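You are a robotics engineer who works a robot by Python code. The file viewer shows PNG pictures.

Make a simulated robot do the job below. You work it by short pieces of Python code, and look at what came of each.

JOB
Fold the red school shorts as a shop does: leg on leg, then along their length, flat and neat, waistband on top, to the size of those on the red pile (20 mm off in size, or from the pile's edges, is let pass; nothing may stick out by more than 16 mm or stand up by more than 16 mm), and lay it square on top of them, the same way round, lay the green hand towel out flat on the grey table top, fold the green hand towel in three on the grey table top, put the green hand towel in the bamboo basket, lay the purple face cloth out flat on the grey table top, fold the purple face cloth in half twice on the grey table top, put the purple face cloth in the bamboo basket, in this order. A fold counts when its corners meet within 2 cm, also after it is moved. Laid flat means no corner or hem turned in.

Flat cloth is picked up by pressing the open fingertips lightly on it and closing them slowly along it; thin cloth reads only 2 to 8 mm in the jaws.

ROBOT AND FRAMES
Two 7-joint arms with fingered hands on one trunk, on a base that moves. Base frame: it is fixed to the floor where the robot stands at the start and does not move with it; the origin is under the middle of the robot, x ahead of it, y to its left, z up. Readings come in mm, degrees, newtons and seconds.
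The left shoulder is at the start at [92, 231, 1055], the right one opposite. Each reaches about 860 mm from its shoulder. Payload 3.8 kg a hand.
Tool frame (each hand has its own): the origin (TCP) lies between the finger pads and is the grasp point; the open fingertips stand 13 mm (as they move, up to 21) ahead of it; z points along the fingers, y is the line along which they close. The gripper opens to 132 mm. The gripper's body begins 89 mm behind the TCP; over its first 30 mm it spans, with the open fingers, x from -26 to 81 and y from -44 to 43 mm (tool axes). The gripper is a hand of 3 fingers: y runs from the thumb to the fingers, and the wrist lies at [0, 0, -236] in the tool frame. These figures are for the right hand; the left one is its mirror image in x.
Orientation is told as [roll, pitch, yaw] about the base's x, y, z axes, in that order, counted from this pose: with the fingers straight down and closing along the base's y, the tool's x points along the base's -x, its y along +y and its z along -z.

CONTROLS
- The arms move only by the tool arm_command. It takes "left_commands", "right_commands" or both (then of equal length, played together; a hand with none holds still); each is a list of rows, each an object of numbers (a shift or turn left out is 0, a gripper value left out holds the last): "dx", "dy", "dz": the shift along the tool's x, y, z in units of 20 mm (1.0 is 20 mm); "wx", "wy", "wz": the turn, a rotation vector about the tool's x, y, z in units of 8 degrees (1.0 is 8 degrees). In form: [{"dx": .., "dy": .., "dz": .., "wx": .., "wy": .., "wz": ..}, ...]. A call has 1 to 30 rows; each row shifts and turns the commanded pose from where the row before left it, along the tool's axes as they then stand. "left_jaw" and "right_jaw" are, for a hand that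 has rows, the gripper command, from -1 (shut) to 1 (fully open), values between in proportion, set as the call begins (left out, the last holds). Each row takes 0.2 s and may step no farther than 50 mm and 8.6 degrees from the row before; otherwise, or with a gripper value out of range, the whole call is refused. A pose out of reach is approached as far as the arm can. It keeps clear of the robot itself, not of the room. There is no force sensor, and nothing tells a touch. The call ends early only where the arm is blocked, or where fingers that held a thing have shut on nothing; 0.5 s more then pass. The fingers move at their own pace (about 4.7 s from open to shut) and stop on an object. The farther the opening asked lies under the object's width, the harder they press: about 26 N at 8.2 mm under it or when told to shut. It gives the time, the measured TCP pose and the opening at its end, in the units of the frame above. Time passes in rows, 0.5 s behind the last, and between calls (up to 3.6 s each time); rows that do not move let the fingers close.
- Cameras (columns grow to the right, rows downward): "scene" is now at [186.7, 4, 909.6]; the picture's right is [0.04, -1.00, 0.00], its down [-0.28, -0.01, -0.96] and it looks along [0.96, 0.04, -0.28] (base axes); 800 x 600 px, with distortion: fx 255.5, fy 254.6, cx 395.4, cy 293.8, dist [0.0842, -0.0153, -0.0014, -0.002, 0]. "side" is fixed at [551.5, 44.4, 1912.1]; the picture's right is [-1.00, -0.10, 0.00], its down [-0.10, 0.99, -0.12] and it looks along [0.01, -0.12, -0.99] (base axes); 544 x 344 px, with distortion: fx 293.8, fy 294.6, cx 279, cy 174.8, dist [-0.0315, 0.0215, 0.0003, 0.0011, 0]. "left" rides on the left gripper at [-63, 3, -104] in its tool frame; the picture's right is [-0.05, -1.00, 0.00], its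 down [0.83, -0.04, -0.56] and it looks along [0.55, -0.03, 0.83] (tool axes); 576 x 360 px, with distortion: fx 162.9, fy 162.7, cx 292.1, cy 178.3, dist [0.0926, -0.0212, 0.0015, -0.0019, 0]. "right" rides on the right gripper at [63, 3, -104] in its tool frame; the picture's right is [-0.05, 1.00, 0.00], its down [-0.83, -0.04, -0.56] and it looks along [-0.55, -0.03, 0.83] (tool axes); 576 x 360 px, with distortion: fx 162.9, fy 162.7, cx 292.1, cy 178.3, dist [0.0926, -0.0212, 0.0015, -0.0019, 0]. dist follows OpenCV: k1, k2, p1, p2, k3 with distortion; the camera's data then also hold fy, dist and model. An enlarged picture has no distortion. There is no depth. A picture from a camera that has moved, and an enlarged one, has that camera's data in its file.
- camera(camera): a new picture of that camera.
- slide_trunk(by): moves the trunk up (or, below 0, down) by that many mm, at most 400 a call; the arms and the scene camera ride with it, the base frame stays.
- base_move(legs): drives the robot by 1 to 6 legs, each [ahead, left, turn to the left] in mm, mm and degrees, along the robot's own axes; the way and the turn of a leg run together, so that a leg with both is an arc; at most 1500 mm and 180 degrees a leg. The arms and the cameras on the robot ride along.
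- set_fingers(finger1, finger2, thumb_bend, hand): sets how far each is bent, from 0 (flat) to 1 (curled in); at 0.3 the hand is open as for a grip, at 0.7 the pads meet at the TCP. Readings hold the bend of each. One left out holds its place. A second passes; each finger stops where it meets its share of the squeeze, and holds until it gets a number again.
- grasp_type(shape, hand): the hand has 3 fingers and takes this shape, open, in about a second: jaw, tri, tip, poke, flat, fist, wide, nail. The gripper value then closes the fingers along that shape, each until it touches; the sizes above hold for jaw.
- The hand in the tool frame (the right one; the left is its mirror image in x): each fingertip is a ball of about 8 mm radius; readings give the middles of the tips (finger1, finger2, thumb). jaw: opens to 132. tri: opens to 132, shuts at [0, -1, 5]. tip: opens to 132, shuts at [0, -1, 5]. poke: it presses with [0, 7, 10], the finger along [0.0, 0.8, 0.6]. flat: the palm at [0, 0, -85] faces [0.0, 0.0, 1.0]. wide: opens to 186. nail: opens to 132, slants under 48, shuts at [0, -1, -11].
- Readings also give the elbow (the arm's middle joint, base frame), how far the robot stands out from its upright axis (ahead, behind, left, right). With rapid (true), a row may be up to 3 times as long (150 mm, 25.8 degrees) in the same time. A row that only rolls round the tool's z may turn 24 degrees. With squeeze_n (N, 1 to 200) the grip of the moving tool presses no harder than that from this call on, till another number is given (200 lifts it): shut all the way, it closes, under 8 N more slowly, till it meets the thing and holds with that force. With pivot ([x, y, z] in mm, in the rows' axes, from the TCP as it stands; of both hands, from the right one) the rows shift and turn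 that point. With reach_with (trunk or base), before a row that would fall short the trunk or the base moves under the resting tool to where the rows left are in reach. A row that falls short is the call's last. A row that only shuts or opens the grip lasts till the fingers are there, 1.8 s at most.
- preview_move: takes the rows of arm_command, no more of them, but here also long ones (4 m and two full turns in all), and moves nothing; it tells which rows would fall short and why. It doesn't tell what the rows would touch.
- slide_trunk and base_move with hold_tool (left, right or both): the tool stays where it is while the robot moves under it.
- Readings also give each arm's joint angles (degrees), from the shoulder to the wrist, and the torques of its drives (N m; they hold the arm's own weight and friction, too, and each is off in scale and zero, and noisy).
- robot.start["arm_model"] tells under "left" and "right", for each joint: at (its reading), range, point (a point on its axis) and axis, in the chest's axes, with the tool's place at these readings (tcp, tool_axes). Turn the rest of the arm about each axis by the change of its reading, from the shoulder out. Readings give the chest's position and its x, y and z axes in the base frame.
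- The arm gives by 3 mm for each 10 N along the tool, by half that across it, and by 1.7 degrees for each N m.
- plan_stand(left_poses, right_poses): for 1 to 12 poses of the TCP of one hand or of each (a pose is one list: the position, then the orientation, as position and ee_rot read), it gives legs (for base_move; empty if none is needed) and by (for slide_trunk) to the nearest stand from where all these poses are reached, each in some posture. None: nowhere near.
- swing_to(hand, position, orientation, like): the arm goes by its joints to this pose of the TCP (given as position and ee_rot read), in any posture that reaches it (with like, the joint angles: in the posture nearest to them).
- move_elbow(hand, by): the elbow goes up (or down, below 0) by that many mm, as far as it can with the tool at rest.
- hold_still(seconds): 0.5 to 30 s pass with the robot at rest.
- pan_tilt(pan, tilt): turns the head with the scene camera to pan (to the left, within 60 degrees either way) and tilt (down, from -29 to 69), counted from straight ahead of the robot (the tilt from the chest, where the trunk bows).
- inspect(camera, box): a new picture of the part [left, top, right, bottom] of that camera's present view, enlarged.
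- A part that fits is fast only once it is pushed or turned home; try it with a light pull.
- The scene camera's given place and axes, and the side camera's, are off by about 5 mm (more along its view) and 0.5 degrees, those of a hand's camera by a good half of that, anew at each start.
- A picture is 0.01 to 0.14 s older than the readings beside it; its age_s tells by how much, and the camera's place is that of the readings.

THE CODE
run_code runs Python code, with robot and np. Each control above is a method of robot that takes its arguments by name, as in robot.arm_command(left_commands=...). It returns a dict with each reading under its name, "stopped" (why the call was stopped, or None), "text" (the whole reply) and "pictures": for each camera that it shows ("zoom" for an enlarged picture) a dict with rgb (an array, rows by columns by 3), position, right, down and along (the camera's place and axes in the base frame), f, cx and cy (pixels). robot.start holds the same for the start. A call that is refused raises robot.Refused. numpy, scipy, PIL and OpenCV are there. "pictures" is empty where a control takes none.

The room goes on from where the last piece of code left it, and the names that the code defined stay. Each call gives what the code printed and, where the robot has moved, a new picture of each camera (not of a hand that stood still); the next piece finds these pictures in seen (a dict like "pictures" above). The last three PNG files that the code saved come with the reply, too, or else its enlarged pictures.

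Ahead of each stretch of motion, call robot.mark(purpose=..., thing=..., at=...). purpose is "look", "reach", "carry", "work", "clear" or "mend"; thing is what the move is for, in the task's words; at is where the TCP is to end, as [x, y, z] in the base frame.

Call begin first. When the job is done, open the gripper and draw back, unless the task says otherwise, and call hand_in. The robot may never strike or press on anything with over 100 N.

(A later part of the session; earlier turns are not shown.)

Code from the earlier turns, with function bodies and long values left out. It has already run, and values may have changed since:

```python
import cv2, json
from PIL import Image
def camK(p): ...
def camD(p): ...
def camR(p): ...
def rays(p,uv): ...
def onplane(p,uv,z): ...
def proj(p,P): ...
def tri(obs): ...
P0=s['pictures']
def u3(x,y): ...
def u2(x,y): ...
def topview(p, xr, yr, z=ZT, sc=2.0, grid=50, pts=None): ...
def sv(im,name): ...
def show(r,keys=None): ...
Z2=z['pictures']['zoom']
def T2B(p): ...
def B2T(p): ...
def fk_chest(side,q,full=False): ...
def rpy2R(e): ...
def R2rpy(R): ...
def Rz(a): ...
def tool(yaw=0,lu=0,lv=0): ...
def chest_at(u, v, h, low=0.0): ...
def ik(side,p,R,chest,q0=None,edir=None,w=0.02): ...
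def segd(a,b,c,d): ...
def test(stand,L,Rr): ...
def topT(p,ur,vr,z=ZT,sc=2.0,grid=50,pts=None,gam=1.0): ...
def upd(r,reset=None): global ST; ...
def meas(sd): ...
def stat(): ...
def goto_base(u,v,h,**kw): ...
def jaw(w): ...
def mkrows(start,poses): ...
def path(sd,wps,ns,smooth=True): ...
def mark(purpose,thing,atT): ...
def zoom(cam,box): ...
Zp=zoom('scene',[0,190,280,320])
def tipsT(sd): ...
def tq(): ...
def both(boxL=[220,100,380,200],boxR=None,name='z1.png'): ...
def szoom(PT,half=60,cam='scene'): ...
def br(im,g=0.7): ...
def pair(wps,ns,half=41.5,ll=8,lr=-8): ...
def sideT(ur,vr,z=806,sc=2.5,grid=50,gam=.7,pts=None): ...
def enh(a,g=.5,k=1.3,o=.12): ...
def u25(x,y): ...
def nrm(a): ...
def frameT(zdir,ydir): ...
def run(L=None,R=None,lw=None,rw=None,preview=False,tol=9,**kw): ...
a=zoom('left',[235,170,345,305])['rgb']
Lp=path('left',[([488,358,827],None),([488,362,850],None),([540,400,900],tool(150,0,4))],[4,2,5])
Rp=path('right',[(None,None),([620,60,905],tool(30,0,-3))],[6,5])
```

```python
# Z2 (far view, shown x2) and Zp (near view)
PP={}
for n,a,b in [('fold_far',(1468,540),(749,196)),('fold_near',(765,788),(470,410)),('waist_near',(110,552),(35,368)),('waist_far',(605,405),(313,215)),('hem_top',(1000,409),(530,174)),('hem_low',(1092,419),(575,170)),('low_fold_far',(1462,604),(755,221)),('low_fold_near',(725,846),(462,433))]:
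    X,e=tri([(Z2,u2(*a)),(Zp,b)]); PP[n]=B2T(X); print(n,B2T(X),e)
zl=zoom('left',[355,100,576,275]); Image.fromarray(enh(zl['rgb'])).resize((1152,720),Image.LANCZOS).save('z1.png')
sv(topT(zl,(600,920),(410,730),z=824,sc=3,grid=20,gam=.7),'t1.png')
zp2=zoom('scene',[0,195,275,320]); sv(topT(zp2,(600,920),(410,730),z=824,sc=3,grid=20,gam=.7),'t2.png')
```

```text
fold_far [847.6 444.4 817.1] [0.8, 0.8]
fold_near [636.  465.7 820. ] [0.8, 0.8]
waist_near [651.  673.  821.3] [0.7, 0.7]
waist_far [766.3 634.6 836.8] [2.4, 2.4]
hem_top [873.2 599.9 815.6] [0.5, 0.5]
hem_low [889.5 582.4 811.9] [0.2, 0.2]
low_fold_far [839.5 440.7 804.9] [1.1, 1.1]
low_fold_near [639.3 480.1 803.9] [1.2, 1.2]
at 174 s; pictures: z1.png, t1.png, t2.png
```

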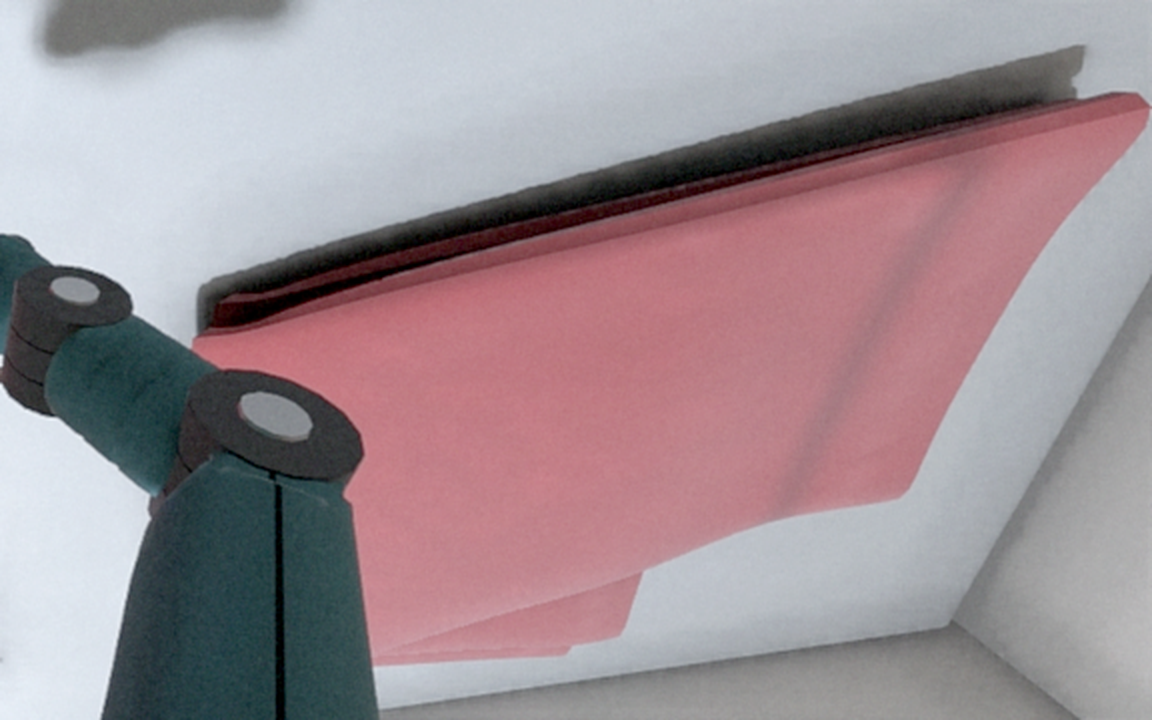

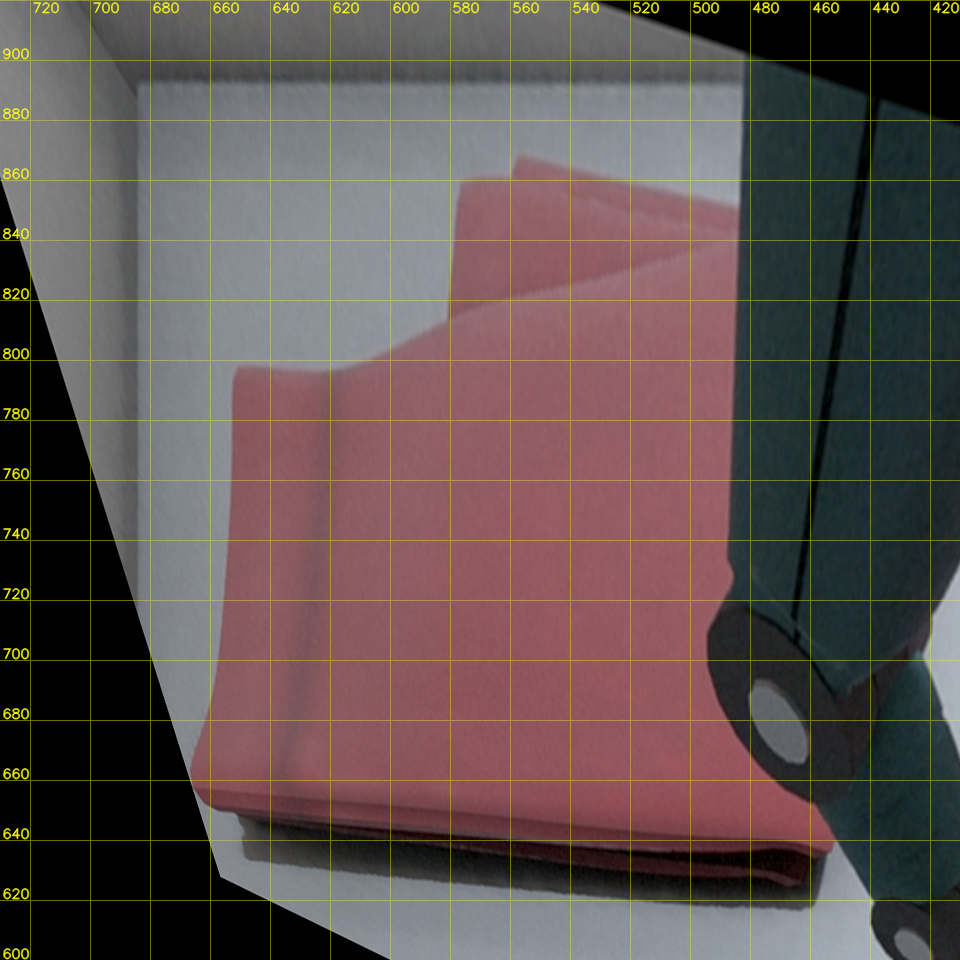

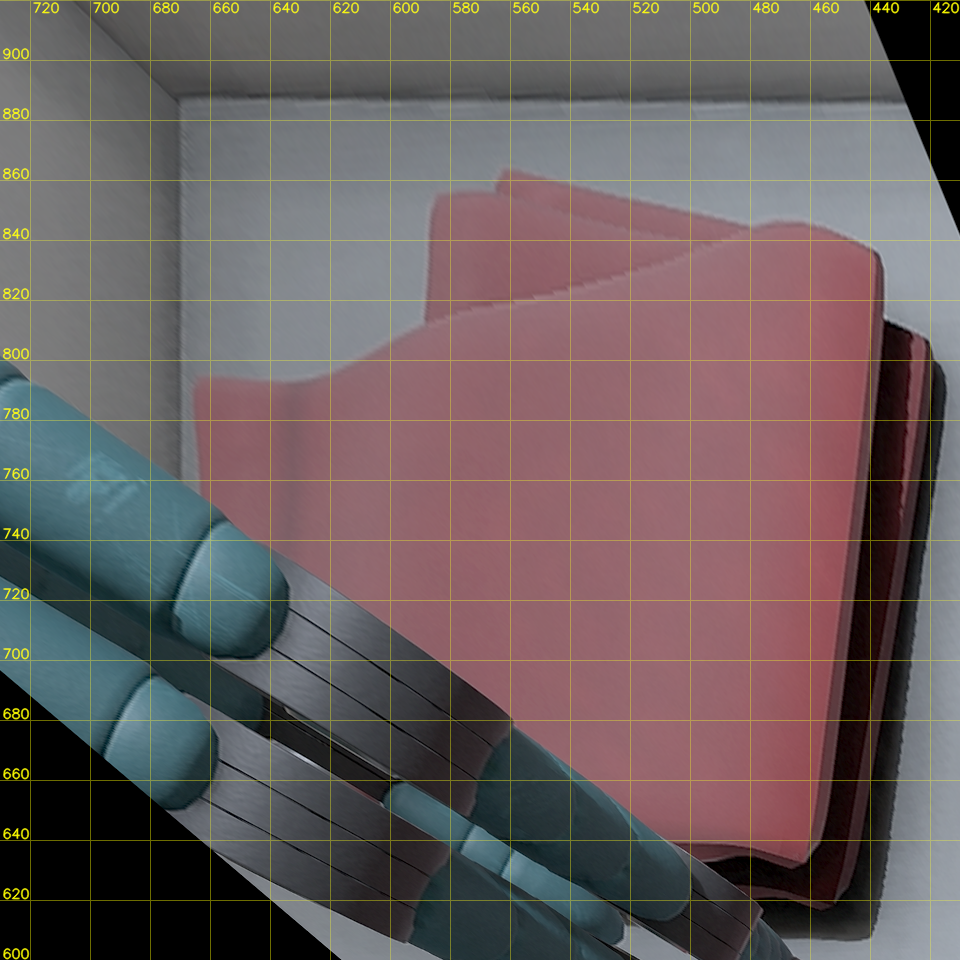

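```python
mark('mend','red school shorts',[535,165,824])
Rp=path('right',[([548,165,865],tool(5,0,6)),([537,179,840],tool(2,0,8)),([537,179,824.5],None),([535,164,824.5],None)],[5,3,3,4])
r=run(None,Rp,rw=38)
mark('reach','red school shorts',[506,190,818])
Rp=path('right',[([533,166,850],tool(5,0,5)),([506,190,850],tool(93,-2,-3))],[2,11])
Lp=path('left',[([520,375,880],tool(120,0,3)),([494,348,850],tool(94,-2,3))],[6,7])
r=run(Lp,Rp,lw=38,rw=38); stat()
zl=zoom('left',[170,40,430,220]); zr=zoom('right',[170,40,430,220])
a=topT(zl,(440,580),(280,420),z=806,sc=4,grid=20,pts=tipsT('left'),gam=.7)
b=topT(zr,(440,580),(120,260),z=806,sc=4,grid=20,pts=tipsT('right'),gam=.7)
sv(np.hstack([a,b]),'t1.png')
sv(sideT((440,900),(80,440)),'t2.png')
```

```text
left T [493.6 348.5 849.6] rpyT [-1.8  3.  93.9] w 38.8 err [-0.4  0.5 -0.4] elbow [ 386.  595. 1242.] q [ 100.   57. -107.  125. -100.   56.   78.]
right T [505.  190.4 851.5] rpyT [-2.1 -2.9 93.1] w 37.1 err [-1.   0.4  1.5] elbow [ 606.  -91. 1156.] q [ 88.  37. -87. 120.  74. -76. -65.]
robot T [190.6 127.8] 14.7 chest z 1177.5 t 180.2 stopped None
at 180 s; pictures: scene, right, left, side, t1.png, t2.png
```

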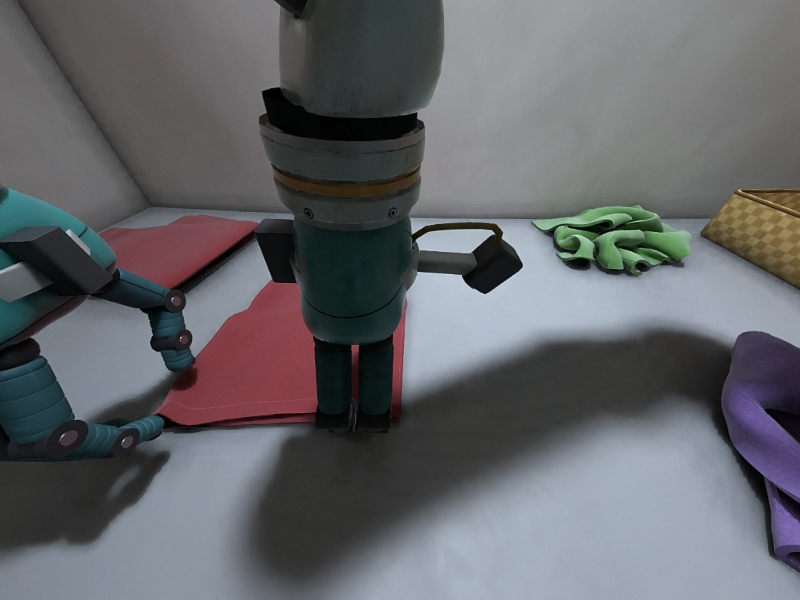

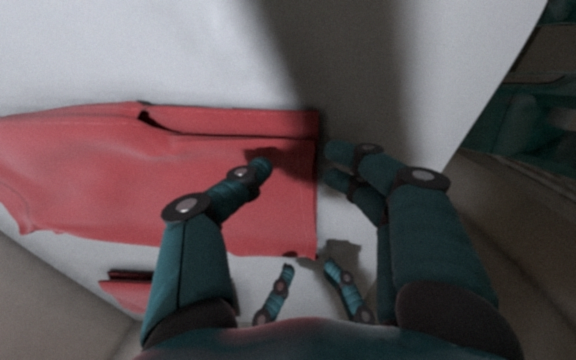

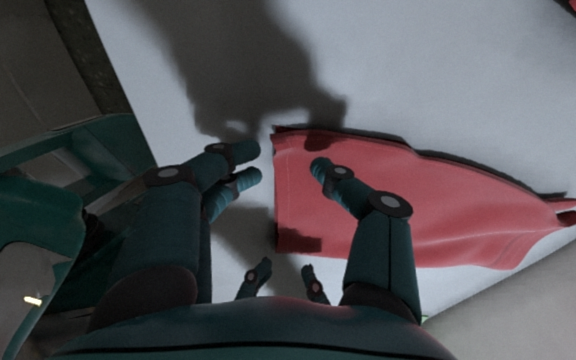

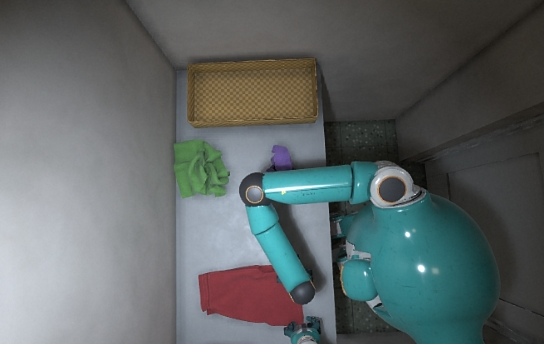

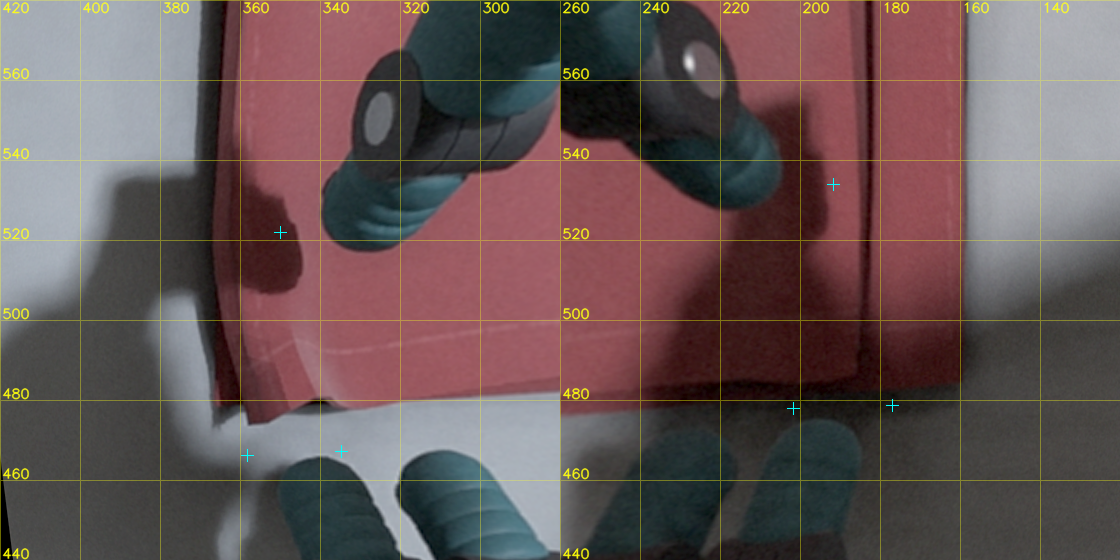

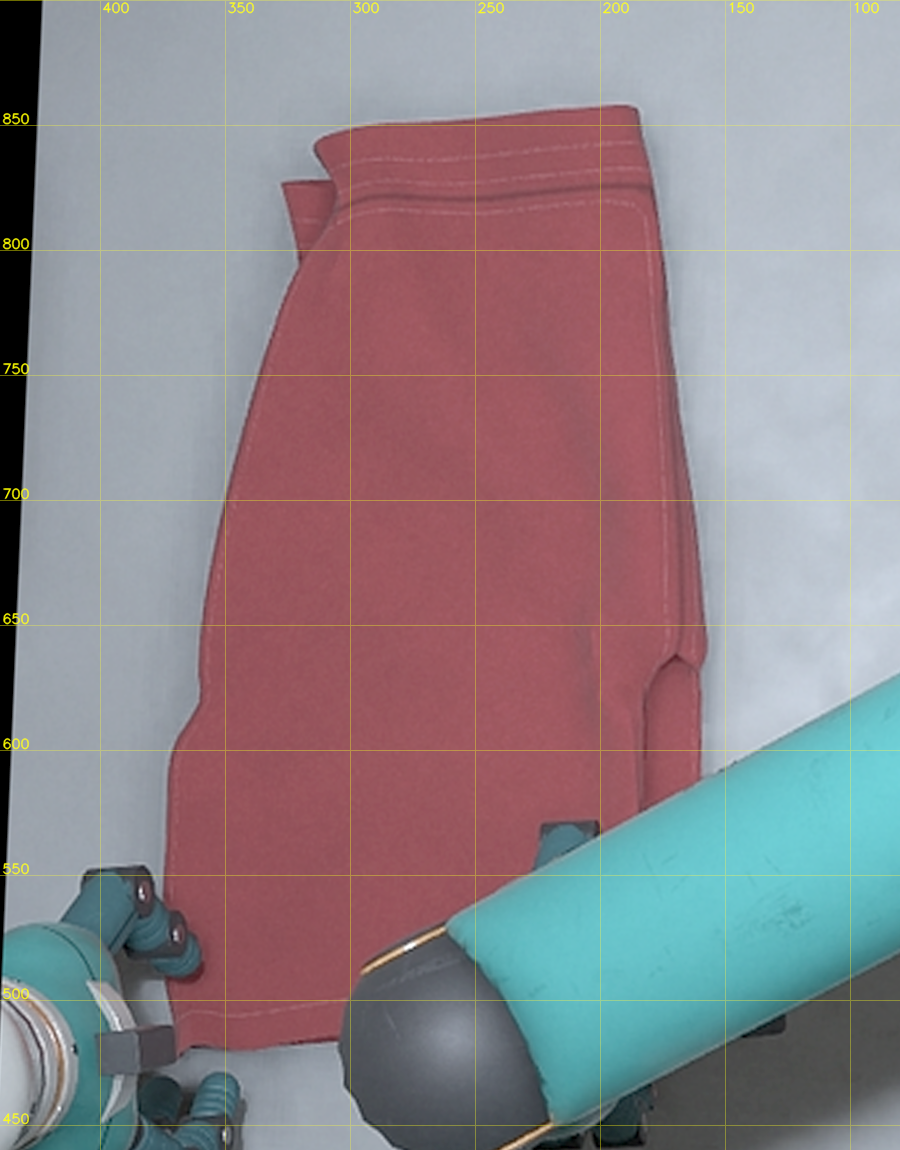

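```python
stat()
im=sideT((400,950),(0,440),z=806,sc=2,grid=50)
sv(im,'a.png')
```

```text
left T [493.6 348.5 849.6] rpyT [-1.8  3.  93.9] w 38.8 err [-0.4  0.5 -0.4] elbow [ 386.  595. 1242.] q [ 100.   57. -107.  125. -100.   56.   78.]
right T [505.  190.4 851.5] rpyT [-2.1 -2.9 93.1] w 37.1 err [-1.   0.4  1.5] elbow [ 606.  -91. 1156.] q [ 88.  37. -87. 120.  74. -76. -65.]
robot T [190.6 127.8] 14.7 chest z 1177.5 t 180.2 stopped None
at 180 s; pictures: a.png
```

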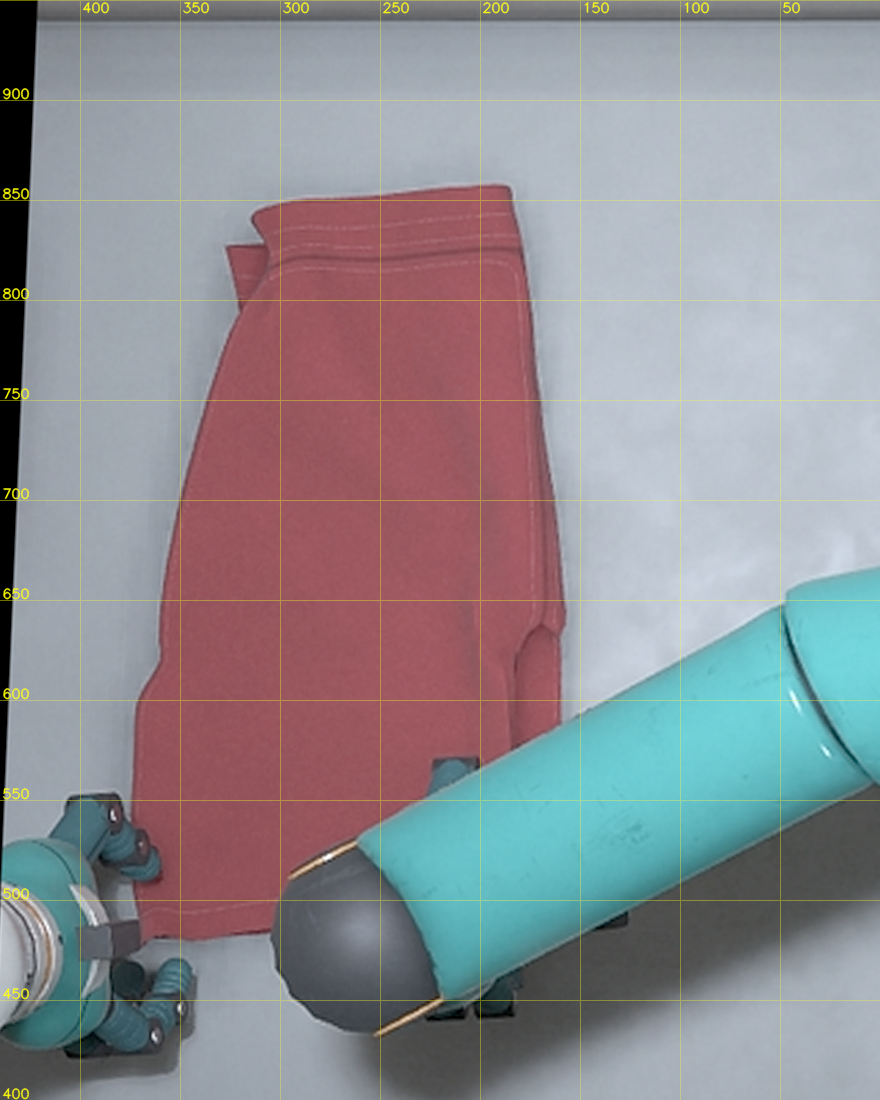

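```python
print(type(Zp), type(Z2), type(P0))
def rgbof(x):
    return x['rgb'] if isinstance(x,dict) and 'rgb' in x else None
for n in ['Zp','Z2','P0']:
    x=globals()[n]; print(n, list(x.keys()))
sv(Zp['rgb'],'a.png'); 
p=robot.camera(camera='scene')['pictures']['scene']; sv(p['rgb'],'b.png')
sv(topT(Zp,(580,940),(400,740),z=822,sc=2.5,grid=50),'c.png')
print(PP)
```

```text
<class 'dict'> <class 'dict'> <class 'dict'>
Zp ['position', 'right', 'down', 'along', 'f', 'cx', 'cy', 'age_s', 'rgb']
Z2 ['position', 'right', 'down', 'along', 'f', 'cx', 'cy', 'age_s', 'rgb']
P0 ['scene', 'right', 'left', 'side']
{'fold_far': array([847.6, 444.4, 817.1]), 'fold_near': array([636. , 465.7, 820. ]), 'waist_near': array([651. , 673. , 821.3]), 'waist_far': array([766.3, 634.6, 836.8]), 'hem_top': array([873.2, 599.9, 815.6]), 'hem_low': array([889.5, 582.4, 811.9]), 'low_fold_far': array([839.5, 440.7, 804.9]), 'low_fold_near': array([639.3, 480.1, 803.9])}
at 180 s; pictures: a.png, b.png, c.png
```

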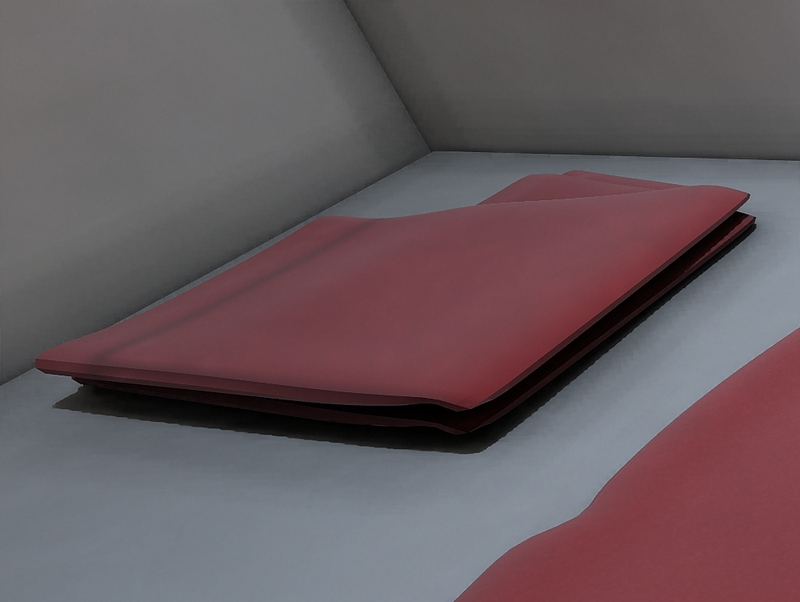

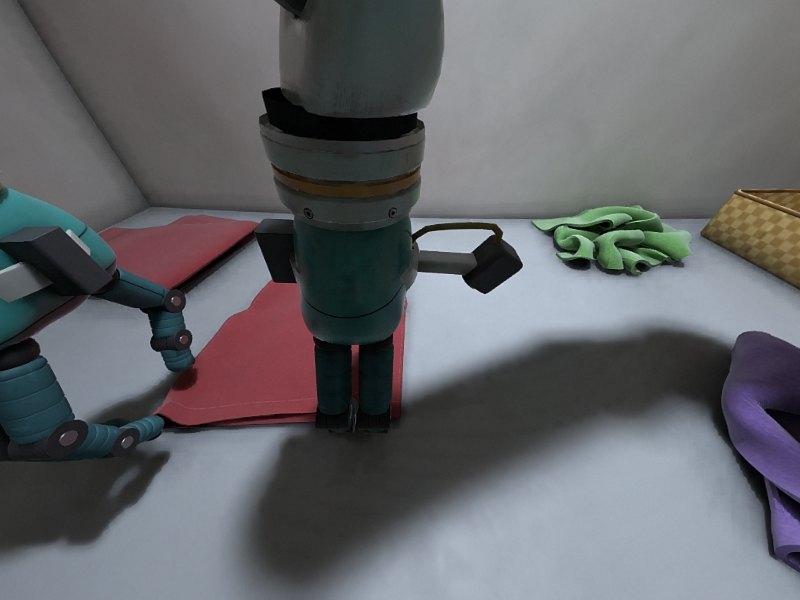

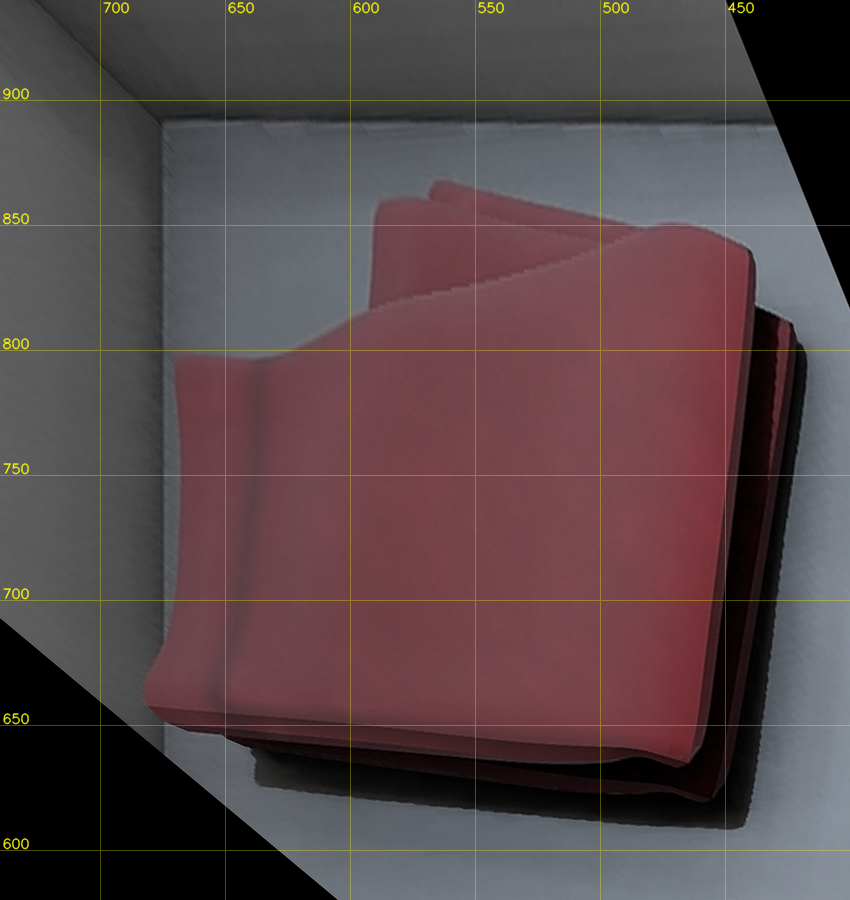

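```python
pl=robot.camera(camera='left')['pictures']['left']; pr=robot.camera(camera='right')['pictures']['right']
sv(np.hstack([zoom('left',[150,40,450,230])['rgb'],zoom('right',[130,40,430,230])['rgb']]),'a.png')
z=zoom('scene',[140,330,440,480]); sv(br(z['rgb']) if callable(br) else z['rgb'],'b.png')
```

```text
at 180 s; pictures: a.png, b.png
```

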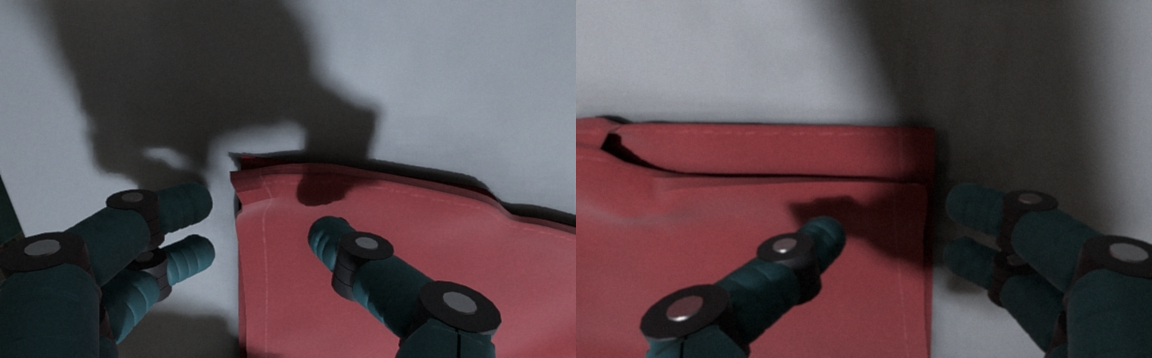

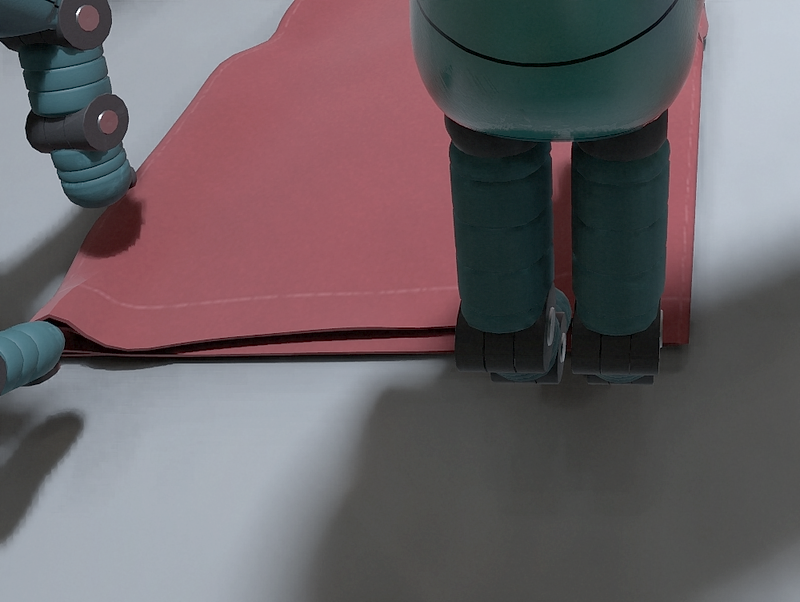

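```python
sv(topT(P0['side'],(400,950),(-120,440),z=803,sc=2,grid=50,gam=.7),'a.png')
z=zoom('right',[140,90,340,190]); sv(enh(z['rgb']) if callable(enh) else z['rgb'],'b.png')
z2=zoom('right',[30,70,230,195]); sv(enh(z2['rgb']),'c.png')
```

```text
at 180 s; pictures: a.png, b.png, c.png
```

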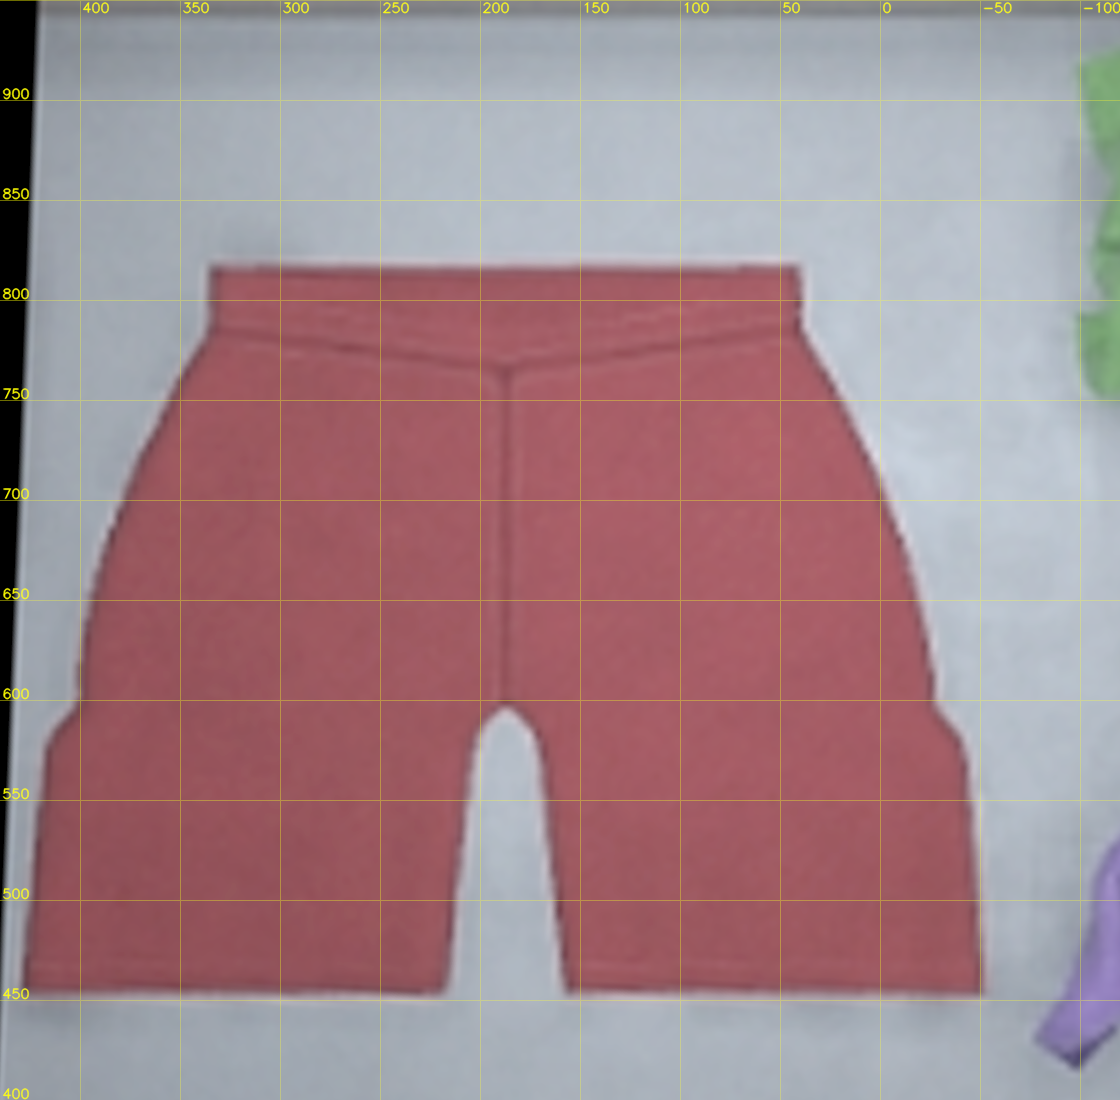

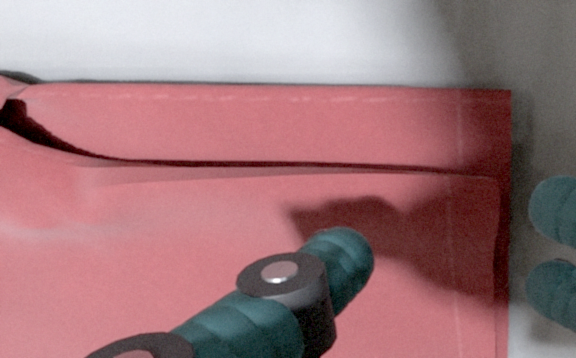

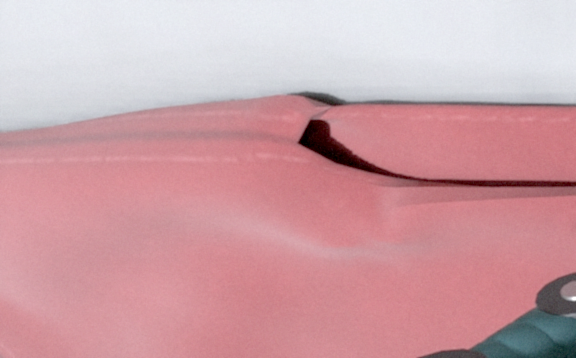

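```python
z=zoom('right',[250,110,346,170]); a=enh(z['rgb'])
z=zoom('right',[130,110,226,170]); b=enh(z['rgb'])
sv(np.vstack([a,b]),'a.png')
z=zoom('scene',[290,370,430,450]); sv(enh(z['rgb']),'b.png')
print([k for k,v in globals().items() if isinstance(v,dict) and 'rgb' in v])
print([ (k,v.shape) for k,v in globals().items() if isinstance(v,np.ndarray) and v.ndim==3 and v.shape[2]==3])
import os; print(sorted([(round(os.path.getmtime(f)),f) for f in os.listdir('.') if f.endswith('.png')])[-15:], os.getcwd())
```

```text
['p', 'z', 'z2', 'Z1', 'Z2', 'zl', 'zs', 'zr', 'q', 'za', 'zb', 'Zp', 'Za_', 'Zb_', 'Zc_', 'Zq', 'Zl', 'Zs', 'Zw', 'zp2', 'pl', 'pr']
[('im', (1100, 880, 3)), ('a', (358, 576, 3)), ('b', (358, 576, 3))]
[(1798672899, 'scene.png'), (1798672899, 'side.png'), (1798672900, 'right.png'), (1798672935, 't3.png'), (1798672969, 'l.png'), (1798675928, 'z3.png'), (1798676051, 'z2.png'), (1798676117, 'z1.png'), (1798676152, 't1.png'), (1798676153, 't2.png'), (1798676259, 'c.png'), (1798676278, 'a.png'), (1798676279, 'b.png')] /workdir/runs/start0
at 180 s; pictures: a.png, b.png
```

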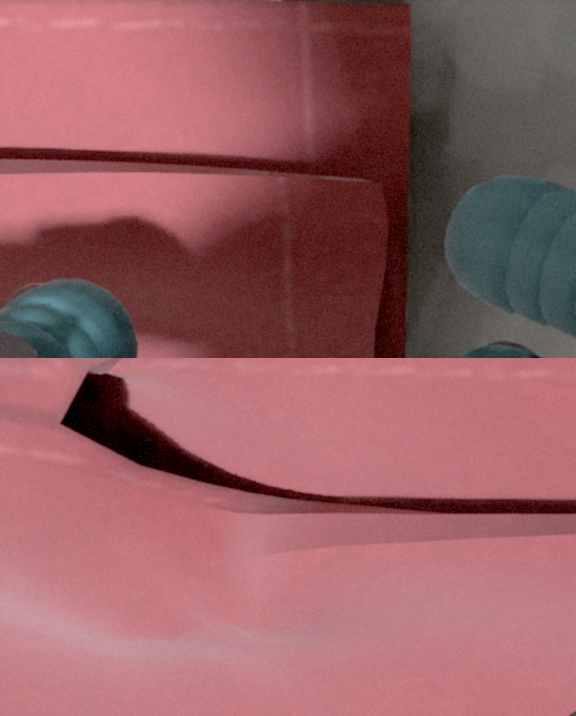

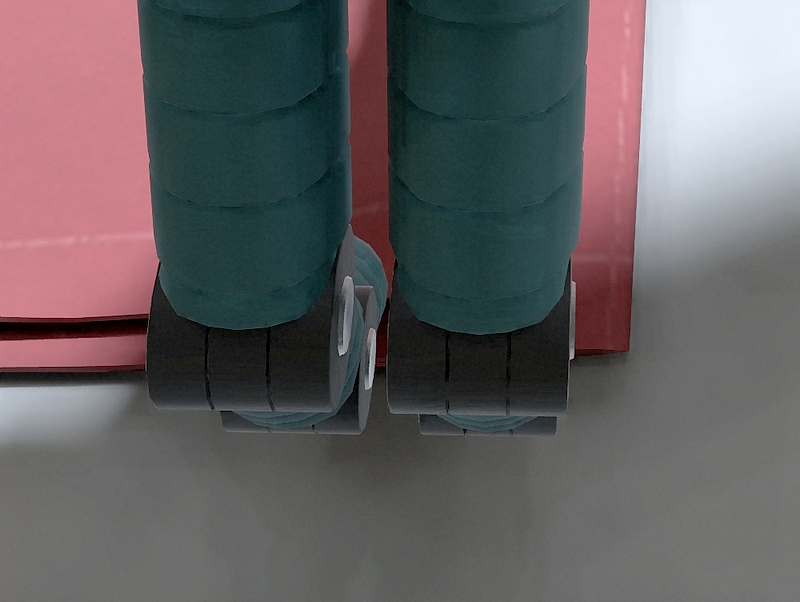

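View /workdir/runs/start0/z2.png

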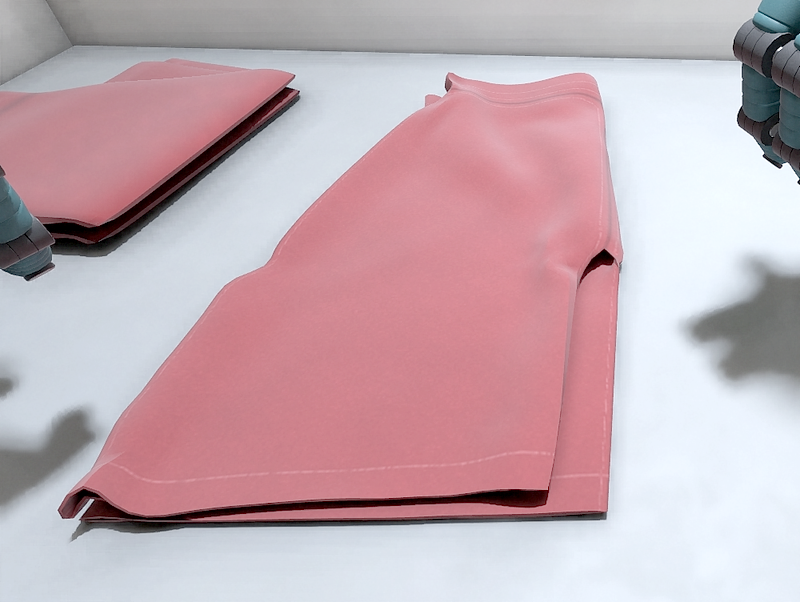

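View /workdir/runs/start0/z3.png

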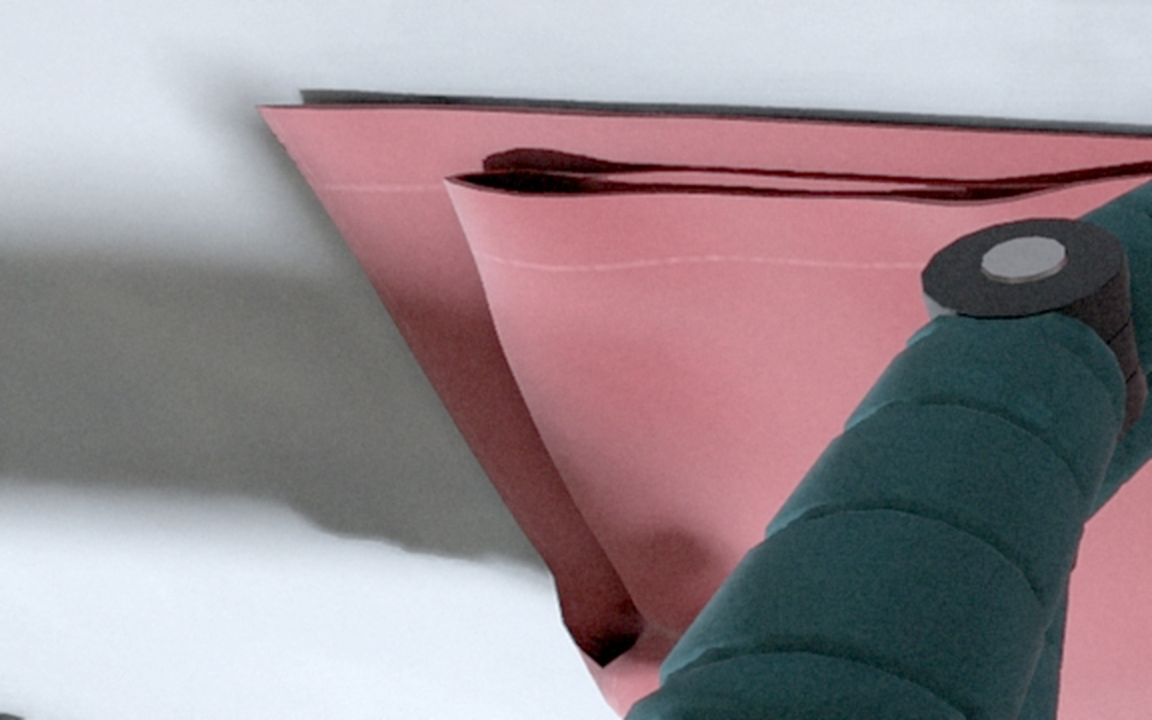

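View /workdir/runs/start0/z1.png

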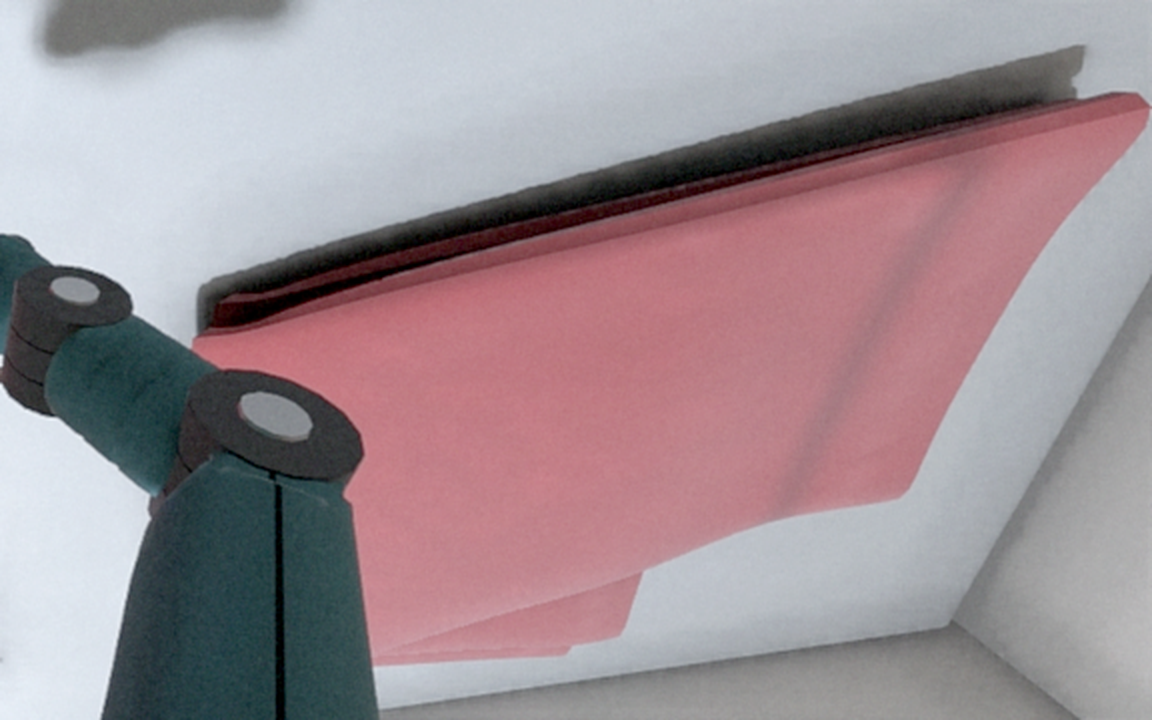

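```python
i2=Image.open('z2.png').crop((440,440,640,540)).resize((1000,500),Image.LANCZOS)
a=np.array(i2).astype(float); a=(255*(a/255)**0.55).astype(np.uint8)
i3=Image.open('z3.png').crop((400,120,760,240)).resize((1000,333),Image.LANCZOS)
b=np.array(i3).astype(float); b=(255*(b/255)**0.5).astype(np.uint8)
sv(np.vstack([a[...,:3],b[...,:3]]),'a.png')
i4=Image.open('z2.png').crop((40,440,200,540)).resize((960,600),Image.LANCZOS); sv(np.array(i4)[...,:3],'b.png')
i5=Image.open('z2.png').crop((520,210,660,330)).resize((840,720),Image.LANCZOS); c=np.array(i5)[...,:3].astype(float); sv((255*(c/255)**0.7).astype(np.uint8),'c.png')
```

```text
at 180 s; pictures: a.png, b.png, c.png
```

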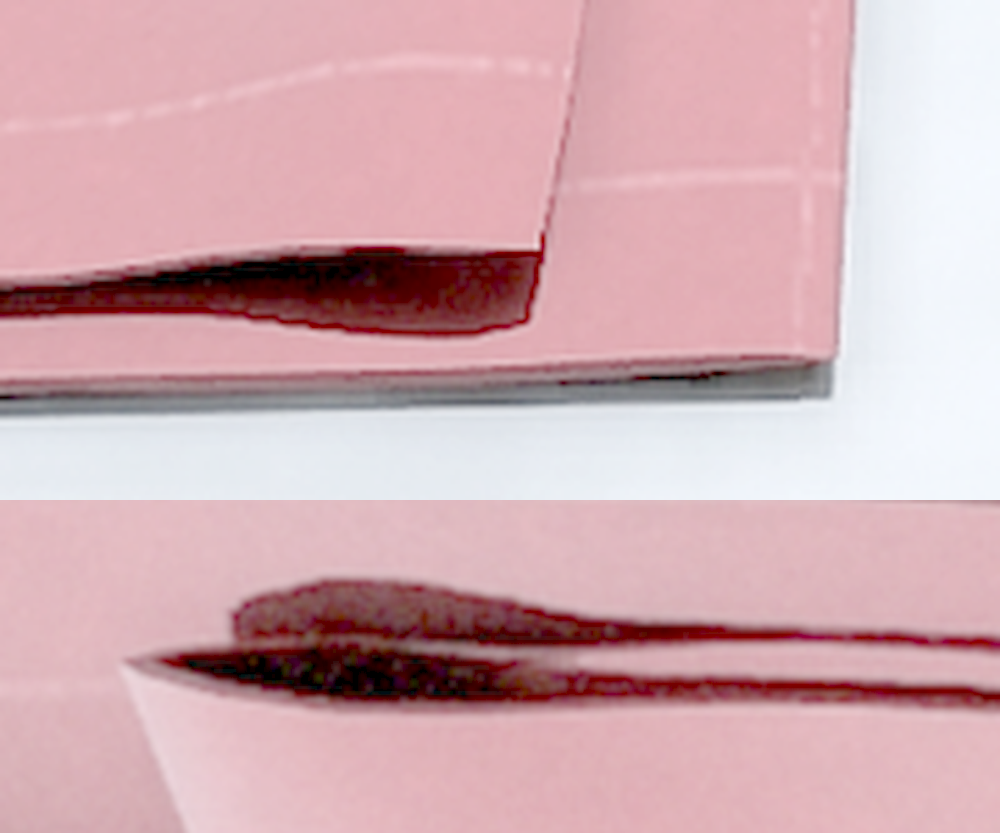

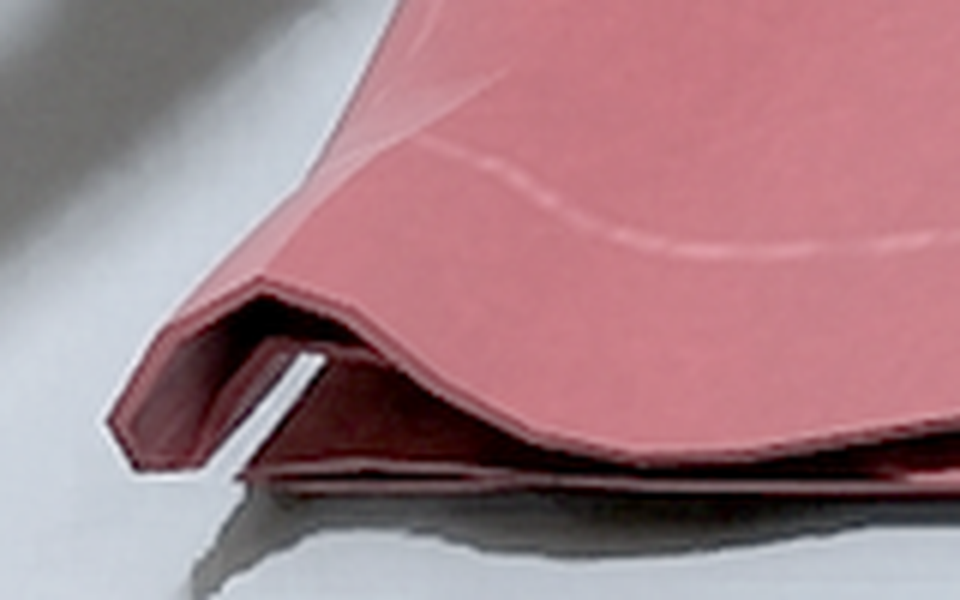

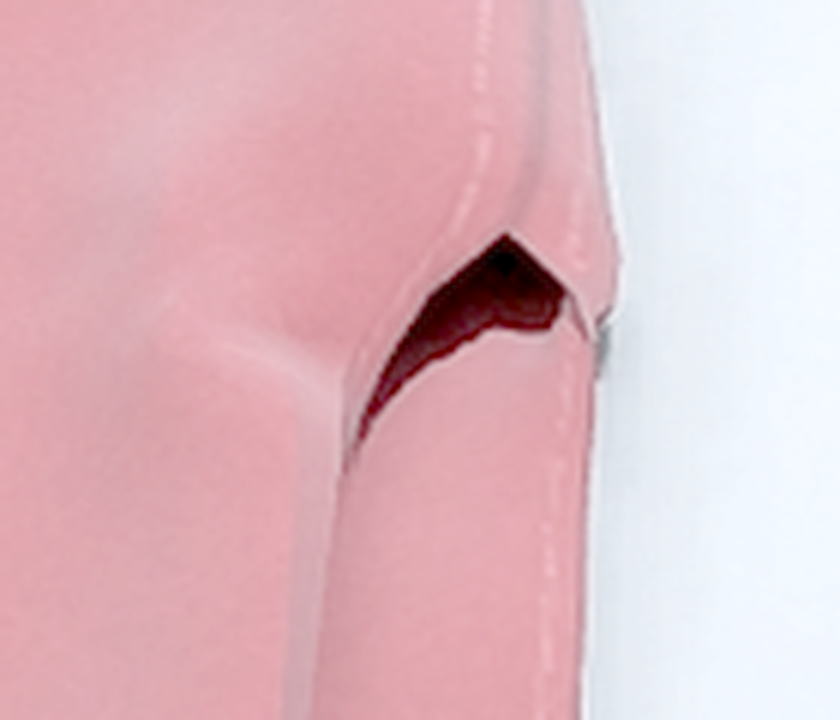

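```python
names=['Z1','Z2','zl','zs','zr','za','zb','Za_','Zb_','Zc_','Zq','Zl','Zs','Zw','zp2']
tiles=[]
for n in names:
    im=globals()[n]['rgb']; im=np.array(Image.fromarray(im).resize((480,330))); im=(255*(im/255)**0.7).astype(np.uint8).copy()
    cv2.putText(im,n,(5,25),cv2.FONT_HERSHEY_SIMPLEX,0.9,(0,255,0),2); tiles.append(im)
while len(tiles)%3: tiles.append(tiles[0]*0)
sv(np.vstack([np.hstack(tiles[i:i+3]) for i in range(0,len(tiles),3)]),'a.png')
```

```text
at 180 s; pictures: a.png
```

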